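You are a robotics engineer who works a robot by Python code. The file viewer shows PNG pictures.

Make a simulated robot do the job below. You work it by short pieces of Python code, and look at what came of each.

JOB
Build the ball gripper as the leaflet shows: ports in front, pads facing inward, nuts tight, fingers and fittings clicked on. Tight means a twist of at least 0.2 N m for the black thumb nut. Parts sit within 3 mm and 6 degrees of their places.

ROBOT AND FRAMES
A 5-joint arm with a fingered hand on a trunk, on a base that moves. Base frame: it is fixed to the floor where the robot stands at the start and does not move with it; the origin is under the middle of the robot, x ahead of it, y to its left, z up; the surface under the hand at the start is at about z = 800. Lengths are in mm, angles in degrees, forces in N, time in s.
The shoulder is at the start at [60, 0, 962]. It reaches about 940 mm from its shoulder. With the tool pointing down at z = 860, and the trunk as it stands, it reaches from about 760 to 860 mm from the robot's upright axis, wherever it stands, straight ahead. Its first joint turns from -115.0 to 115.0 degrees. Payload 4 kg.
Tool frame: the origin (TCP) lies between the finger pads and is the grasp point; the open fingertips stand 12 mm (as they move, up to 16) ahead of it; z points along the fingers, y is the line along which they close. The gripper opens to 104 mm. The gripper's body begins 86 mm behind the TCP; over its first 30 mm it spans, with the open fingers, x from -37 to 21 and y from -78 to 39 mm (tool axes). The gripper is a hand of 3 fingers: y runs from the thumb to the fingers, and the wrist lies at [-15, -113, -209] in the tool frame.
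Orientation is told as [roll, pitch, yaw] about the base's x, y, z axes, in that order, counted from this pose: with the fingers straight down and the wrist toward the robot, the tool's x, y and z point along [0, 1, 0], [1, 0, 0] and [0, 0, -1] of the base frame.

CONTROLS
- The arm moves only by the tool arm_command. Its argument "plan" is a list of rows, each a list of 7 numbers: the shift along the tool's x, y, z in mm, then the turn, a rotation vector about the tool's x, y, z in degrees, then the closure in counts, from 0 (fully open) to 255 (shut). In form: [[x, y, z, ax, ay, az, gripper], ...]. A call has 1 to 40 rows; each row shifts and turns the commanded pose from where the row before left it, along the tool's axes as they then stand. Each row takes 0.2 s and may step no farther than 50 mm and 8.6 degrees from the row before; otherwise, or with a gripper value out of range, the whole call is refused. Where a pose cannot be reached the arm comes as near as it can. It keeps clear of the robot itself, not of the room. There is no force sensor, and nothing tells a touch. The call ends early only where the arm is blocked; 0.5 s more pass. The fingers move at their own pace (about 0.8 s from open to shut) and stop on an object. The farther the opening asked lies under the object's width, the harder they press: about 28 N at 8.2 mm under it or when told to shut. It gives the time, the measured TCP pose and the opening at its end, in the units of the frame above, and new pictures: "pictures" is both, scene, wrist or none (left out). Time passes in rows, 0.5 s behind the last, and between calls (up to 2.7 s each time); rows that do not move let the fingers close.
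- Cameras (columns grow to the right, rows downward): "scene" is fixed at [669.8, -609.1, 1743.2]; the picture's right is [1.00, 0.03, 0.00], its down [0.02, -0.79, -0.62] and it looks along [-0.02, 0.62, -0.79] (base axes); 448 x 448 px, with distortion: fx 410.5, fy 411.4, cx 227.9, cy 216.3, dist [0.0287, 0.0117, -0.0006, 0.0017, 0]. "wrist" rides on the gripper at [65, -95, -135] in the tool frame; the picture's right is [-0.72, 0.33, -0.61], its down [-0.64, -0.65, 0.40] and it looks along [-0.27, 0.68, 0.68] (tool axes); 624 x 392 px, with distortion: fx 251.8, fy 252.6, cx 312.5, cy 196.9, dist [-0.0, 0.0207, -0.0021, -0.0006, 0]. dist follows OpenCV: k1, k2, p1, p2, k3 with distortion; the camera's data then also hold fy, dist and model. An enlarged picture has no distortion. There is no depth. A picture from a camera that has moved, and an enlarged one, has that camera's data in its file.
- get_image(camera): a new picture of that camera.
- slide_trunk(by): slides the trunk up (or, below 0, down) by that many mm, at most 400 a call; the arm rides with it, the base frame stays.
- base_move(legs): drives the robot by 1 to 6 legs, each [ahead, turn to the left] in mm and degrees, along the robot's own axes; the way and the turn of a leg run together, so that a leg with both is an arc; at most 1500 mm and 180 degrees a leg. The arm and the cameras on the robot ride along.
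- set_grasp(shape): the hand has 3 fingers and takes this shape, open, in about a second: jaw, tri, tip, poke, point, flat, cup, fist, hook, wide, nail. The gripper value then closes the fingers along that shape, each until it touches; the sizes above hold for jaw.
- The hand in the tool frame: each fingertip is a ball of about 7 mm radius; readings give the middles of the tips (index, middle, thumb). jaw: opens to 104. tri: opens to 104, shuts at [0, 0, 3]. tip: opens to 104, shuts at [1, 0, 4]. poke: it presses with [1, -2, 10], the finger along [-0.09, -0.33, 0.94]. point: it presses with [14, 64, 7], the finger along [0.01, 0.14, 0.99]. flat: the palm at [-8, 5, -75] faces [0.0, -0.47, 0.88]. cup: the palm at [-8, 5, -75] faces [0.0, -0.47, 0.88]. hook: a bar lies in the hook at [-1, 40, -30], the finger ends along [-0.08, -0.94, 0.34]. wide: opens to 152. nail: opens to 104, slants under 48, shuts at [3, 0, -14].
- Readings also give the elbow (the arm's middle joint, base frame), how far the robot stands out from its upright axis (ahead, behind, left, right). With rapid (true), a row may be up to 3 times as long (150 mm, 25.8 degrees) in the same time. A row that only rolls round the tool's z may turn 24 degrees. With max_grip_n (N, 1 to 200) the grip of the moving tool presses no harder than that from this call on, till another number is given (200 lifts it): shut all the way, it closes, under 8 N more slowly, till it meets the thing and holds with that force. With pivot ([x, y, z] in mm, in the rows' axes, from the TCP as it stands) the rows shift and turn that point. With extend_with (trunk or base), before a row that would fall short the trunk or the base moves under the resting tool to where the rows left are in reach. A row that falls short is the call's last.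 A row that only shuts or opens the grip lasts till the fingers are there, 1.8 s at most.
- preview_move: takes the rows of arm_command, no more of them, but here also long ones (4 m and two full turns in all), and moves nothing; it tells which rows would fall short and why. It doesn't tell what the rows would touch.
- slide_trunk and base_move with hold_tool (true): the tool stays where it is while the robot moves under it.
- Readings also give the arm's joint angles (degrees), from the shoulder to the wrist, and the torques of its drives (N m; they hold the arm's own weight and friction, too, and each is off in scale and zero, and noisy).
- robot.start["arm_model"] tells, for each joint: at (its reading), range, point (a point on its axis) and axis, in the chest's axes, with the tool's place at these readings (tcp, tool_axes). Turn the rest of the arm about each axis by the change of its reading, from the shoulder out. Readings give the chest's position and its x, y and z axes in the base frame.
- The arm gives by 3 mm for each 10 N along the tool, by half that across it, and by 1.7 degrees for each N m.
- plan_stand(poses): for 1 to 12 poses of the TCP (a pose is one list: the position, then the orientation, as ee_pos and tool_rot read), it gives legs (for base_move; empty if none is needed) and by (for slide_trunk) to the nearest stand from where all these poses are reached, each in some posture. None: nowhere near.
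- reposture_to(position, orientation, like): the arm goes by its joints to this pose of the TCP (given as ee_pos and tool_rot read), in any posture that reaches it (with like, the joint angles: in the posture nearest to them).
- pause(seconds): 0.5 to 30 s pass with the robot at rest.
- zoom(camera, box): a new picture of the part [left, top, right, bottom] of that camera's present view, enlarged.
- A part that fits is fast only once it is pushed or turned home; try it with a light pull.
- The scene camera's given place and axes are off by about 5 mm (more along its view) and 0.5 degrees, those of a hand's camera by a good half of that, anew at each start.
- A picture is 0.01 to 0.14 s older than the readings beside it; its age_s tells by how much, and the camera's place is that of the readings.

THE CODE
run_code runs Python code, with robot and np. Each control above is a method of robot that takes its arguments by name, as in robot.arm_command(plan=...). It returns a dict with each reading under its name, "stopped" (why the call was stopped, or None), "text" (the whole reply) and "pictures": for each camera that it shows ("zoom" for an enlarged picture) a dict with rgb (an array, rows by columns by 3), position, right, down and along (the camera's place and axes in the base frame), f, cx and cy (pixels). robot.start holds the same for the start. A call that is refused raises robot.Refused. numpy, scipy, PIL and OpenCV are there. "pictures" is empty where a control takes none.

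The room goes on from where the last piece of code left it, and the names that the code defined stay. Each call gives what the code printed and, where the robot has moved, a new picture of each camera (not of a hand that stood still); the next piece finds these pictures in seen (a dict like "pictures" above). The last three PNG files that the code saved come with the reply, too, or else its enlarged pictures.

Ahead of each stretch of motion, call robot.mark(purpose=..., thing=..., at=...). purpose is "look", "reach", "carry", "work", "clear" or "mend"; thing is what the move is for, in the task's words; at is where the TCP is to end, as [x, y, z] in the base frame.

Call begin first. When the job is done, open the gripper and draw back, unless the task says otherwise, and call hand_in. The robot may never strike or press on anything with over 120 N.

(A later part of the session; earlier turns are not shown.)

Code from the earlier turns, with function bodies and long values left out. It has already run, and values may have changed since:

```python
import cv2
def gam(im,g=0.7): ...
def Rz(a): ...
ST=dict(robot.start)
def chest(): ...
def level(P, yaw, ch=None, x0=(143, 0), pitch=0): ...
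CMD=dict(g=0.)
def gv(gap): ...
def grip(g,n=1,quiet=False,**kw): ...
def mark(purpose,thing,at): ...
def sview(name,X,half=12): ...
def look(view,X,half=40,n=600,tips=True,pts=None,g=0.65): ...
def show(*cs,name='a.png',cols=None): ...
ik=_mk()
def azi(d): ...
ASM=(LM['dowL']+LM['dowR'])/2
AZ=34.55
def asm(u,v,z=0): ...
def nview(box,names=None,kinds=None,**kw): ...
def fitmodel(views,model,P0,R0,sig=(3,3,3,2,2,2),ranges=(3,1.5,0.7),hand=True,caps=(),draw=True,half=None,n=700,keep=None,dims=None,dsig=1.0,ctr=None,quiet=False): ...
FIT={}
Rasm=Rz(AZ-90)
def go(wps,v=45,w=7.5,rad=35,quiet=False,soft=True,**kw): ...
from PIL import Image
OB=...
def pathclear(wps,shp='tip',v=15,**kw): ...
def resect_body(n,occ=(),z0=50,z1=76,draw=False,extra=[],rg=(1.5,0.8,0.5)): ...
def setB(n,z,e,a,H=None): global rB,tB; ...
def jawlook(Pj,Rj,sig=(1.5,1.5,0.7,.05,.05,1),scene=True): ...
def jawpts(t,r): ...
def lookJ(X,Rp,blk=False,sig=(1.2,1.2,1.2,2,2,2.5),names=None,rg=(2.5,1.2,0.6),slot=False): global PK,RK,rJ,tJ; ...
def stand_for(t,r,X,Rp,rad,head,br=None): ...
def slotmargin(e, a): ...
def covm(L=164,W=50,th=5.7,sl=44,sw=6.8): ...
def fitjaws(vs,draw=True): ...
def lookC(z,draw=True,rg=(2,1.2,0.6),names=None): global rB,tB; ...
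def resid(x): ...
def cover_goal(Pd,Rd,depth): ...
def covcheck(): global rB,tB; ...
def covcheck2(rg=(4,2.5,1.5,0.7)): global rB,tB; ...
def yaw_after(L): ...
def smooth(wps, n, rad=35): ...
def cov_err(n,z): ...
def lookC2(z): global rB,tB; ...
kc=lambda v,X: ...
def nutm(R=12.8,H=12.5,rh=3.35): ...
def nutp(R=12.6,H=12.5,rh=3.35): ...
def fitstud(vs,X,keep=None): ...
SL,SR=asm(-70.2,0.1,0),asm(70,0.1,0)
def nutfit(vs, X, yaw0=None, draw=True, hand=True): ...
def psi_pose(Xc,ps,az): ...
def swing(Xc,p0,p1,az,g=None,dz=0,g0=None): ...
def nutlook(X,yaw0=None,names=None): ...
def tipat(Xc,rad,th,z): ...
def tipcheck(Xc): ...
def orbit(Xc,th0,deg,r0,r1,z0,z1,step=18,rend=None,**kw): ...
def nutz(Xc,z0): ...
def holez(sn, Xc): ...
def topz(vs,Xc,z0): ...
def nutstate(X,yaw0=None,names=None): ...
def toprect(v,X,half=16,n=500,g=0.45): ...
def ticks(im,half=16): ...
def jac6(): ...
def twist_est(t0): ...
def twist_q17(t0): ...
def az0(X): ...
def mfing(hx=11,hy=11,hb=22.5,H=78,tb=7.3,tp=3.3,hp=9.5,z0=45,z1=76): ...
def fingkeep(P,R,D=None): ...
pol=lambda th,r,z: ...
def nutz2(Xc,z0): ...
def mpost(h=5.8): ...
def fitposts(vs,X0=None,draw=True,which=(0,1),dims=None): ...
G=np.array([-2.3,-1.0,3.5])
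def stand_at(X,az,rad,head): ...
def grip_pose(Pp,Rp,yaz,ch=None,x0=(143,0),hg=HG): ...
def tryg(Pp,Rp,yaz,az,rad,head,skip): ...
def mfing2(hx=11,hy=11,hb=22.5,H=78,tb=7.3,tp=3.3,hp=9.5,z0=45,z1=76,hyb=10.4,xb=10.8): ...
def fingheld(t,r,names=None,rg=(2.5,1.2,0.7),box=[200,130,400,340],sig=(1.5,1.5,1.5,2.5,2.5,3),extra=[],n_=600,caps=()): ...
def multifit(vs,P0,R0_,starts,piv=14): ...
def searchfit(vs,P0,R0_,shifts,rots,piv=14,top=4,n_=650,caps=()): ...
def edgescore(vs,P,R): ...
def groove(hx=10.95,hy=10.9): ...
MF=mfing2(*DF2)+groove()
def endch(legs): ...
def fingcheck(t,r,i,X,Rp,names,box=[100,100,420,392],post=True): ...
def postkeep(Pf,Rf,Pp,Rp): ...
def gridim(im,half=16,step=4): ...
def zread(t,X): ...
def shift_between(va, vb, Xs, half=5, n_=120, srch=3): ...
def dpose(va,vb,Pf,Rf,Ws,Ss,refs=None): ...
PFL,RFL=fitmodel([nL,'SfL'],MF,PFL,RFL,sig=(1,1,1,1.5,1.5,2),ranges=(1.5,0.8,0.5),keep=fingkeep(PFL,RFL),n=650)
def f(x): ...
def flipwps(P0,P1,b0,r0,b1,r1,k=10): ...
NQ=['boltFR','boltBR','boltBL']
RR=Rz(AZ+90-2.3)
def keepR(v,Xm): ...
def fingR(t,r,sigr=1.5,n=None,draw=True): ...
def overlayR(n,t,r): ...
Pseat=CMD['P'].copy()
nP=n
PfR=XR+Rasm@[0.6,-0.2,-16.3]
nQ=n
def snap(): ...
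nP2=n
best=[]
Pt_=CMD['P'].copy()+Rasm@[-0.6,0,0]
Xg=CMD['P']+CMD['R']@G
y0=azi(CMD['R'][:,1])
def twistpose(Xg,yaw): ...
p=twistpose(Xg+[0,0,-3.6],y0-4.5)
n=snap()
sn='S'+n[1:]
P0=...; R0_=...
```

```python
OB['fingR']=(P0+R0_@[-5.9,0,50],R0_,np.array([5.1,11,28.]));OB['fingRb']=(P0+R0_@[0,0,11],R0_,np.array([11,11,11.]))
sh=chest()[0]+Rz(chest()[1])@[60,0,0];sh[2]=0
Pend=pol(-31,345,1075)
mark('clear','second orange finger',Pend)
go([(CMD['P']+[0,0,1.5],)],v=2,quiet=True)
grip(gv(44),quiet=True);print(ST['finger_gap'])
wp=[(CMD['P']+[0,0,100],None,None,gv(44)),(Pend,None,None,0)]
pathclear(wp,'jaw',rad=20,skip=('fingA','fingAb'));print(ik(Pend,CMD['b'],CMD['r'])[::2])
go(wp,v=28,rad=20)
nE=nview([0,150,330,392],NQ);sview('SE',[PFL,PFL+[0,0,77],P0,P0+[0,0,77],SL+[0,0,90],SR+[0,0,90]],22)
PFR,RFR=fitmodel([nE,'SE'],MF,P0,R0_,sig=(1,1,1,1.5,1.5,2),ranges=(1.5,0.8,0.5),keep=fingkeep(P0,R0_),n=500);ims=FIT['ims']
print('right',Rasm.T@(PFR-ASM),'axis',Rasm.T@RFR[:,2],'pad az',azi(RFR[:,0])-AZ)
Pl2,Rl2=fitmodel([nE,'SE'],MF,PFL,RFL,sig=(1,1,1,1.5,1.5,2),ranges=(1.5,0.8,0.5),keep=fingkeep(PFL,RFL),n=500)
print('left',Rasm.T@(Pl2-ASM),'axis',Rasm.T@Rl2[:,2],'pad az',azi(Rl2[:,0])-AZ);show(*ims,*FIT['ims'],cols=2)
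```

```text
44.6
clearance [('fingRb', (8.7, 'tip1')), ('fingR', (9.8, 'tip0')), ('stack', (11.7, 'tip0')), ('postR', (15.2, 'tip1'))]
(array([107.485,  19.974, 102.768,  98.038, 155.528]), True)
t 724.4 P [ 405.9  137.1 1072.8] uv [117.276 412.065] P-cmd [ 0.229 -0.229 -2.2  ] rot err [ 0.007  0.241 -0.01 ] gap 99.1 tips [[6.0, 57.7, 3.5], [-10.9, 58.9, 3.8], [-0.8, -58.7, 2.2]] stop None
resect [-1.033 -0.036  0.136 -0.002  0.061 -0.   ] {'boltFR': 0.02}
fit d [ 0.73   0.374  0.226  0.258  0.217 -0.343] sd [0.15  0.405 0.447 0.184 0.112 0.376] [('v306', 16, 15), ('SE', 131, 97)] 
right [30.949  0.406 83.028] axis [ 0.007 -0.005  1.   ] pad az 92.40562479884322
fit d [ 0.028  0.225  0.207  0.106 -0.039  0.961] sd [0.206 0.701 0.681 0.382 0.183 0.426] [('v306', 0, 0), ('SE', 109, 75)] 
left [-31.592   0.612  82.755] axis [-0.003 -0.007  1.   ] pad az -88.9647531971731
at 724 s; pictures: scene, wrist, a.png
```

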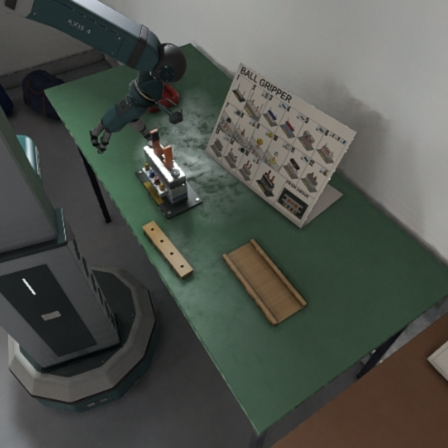

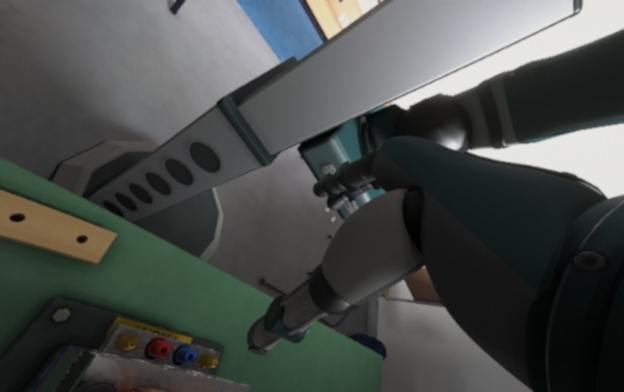

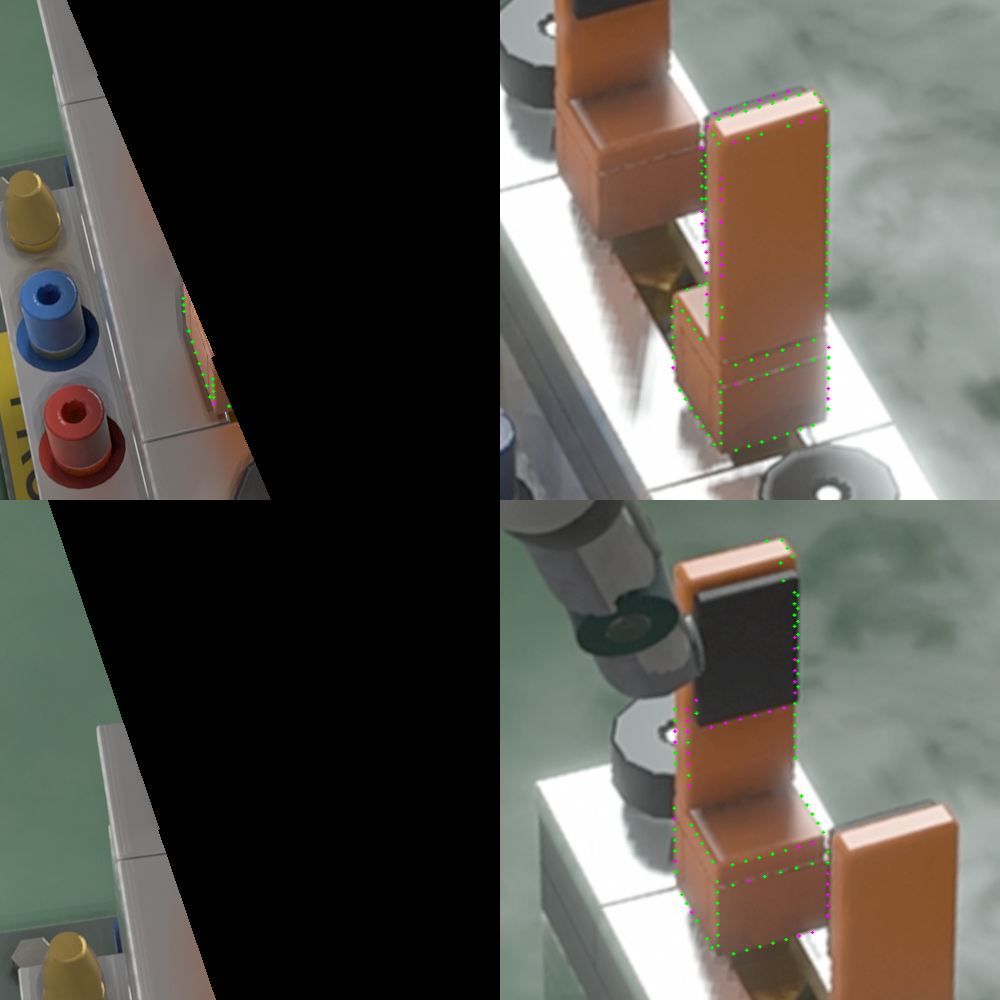

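```python
for va in('S'+nP[1:],'S'+nP2[1:],'S305'):
    r=shift_between(va,'SE',[PfR+RR@np.array(p,float) for p in((-11,8,19.5),(-11,-4,19.5),(-11,0,0))],half=4);print(va,[np.round(x[:3],2).tolist() for x in r])
r=shift_between('SfL','SE',[PFL+RFL@np.array(p,float) for p in((11,-11,19),(-1,10,45.5),(11,-11,0))],half=4);print('left',[np.round(x[:3],2).tolist() for x in r])
sview('SZ',[asm(u,v,z) for u in(-90,0,90) for v in(-50,30) for z in(-20,80,150)],30)
a=look('SZ',asm(0,-10,55),135,900,tips=False,g=0.75)
b=robot.zoom(camera='scene',box=[247,160,297,210])['pictures']['zoom']['rgb']
show(a,cv2.resize(gam(b,0.7),(900,900),interpolation=cv2.INTER_CUBIC),name='a.png')
s0=robot.start['pictures']['scene']['rgb'];s1=robot.get_image(camera='scene')['pictures']['scene']['rgb']
Image.fromarray(np.hstack([gam(s0,0.8),gam(s1,0.8)])).resize((1792,896),Image.LANCZOS).save('b.png')
```

```text
S295 [[3.0, -0.93, 0.27], [-0.27, -0.07, 0.86], [0.53, -0.4, 0.96]]
S303 [[2.27, -0.67, 0.29], [-1.2, 0.8, 0.88], [-0.2, 0.07, 0.99]]
S305 [[3.0, -0.53, 0.12], [-2.07, 0.93, 0.93], [-0.2, 0.07, 0.99]]
left [[-0.2, -0.13, 0.98], [-0.2, -0.07, 1.0], [-0.13, 0.07, 0.97]]
at 724 s; pictures: a.png, b.png
```

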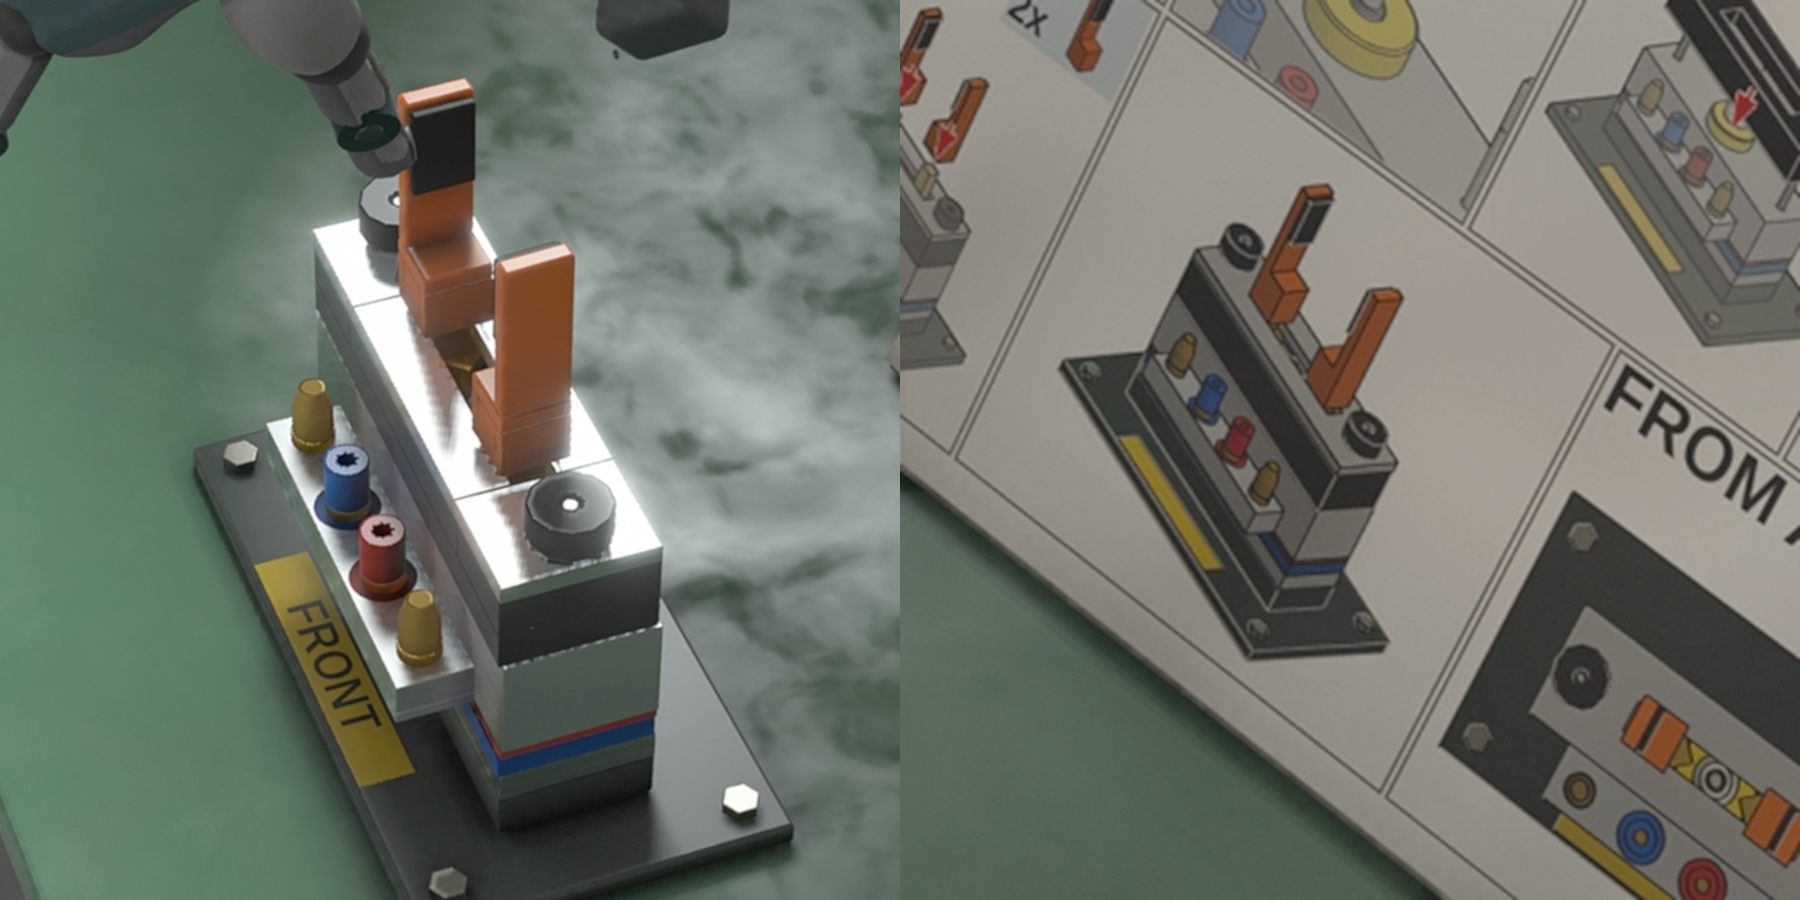

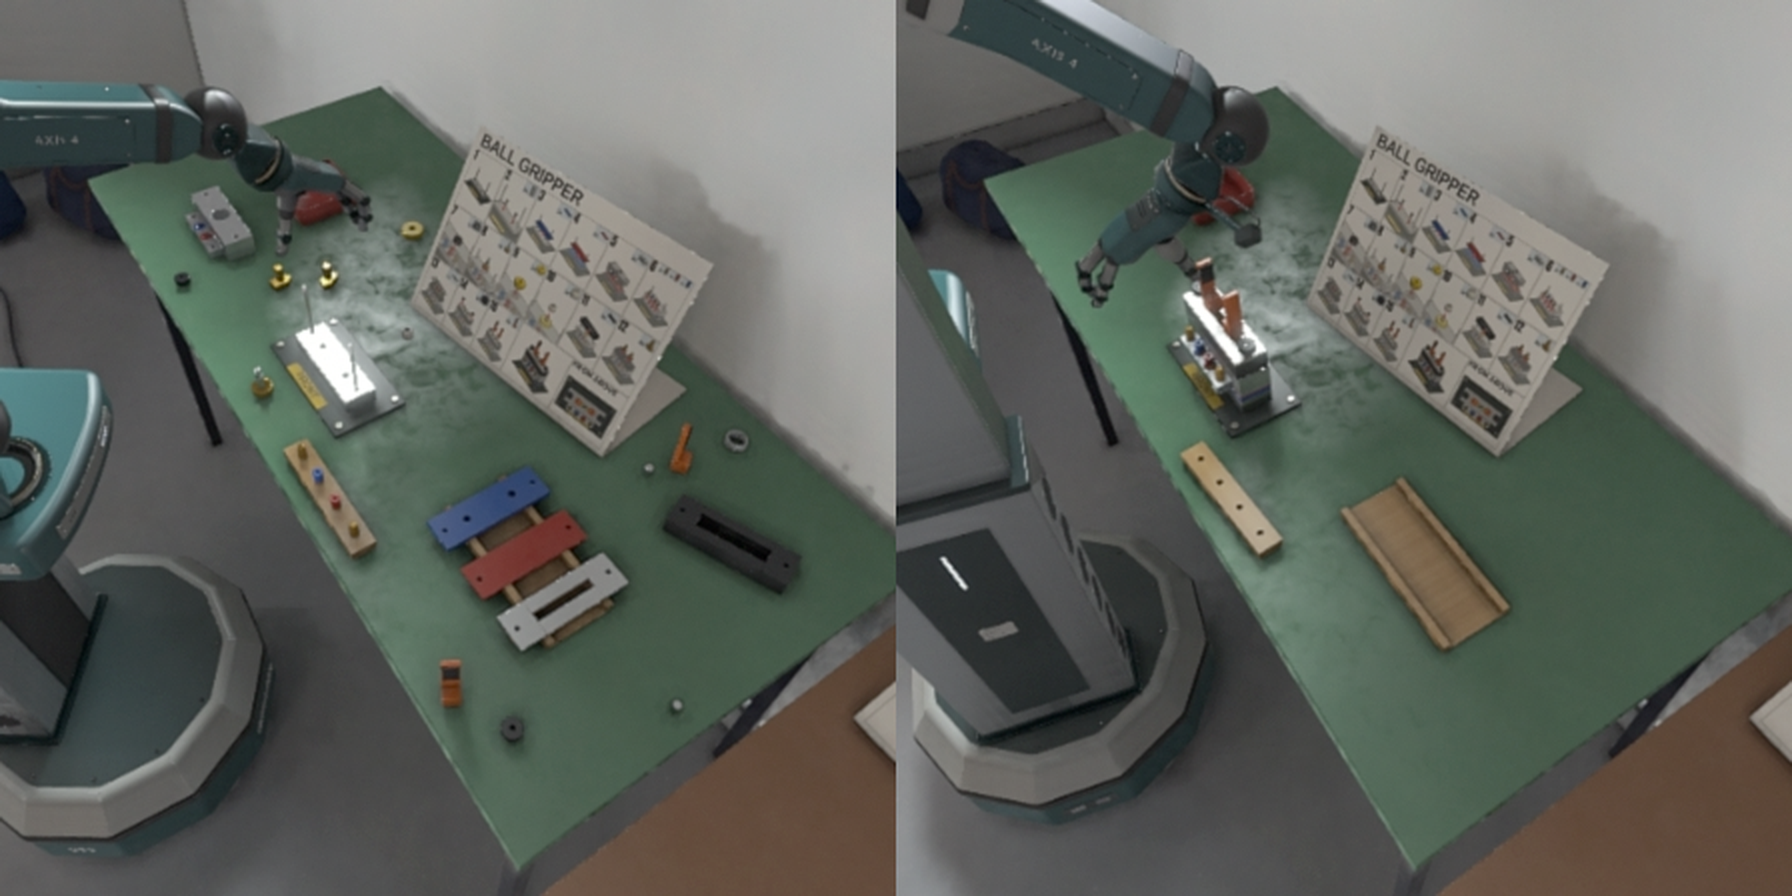

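Request:
hand_in()

```text
Handed in.
```

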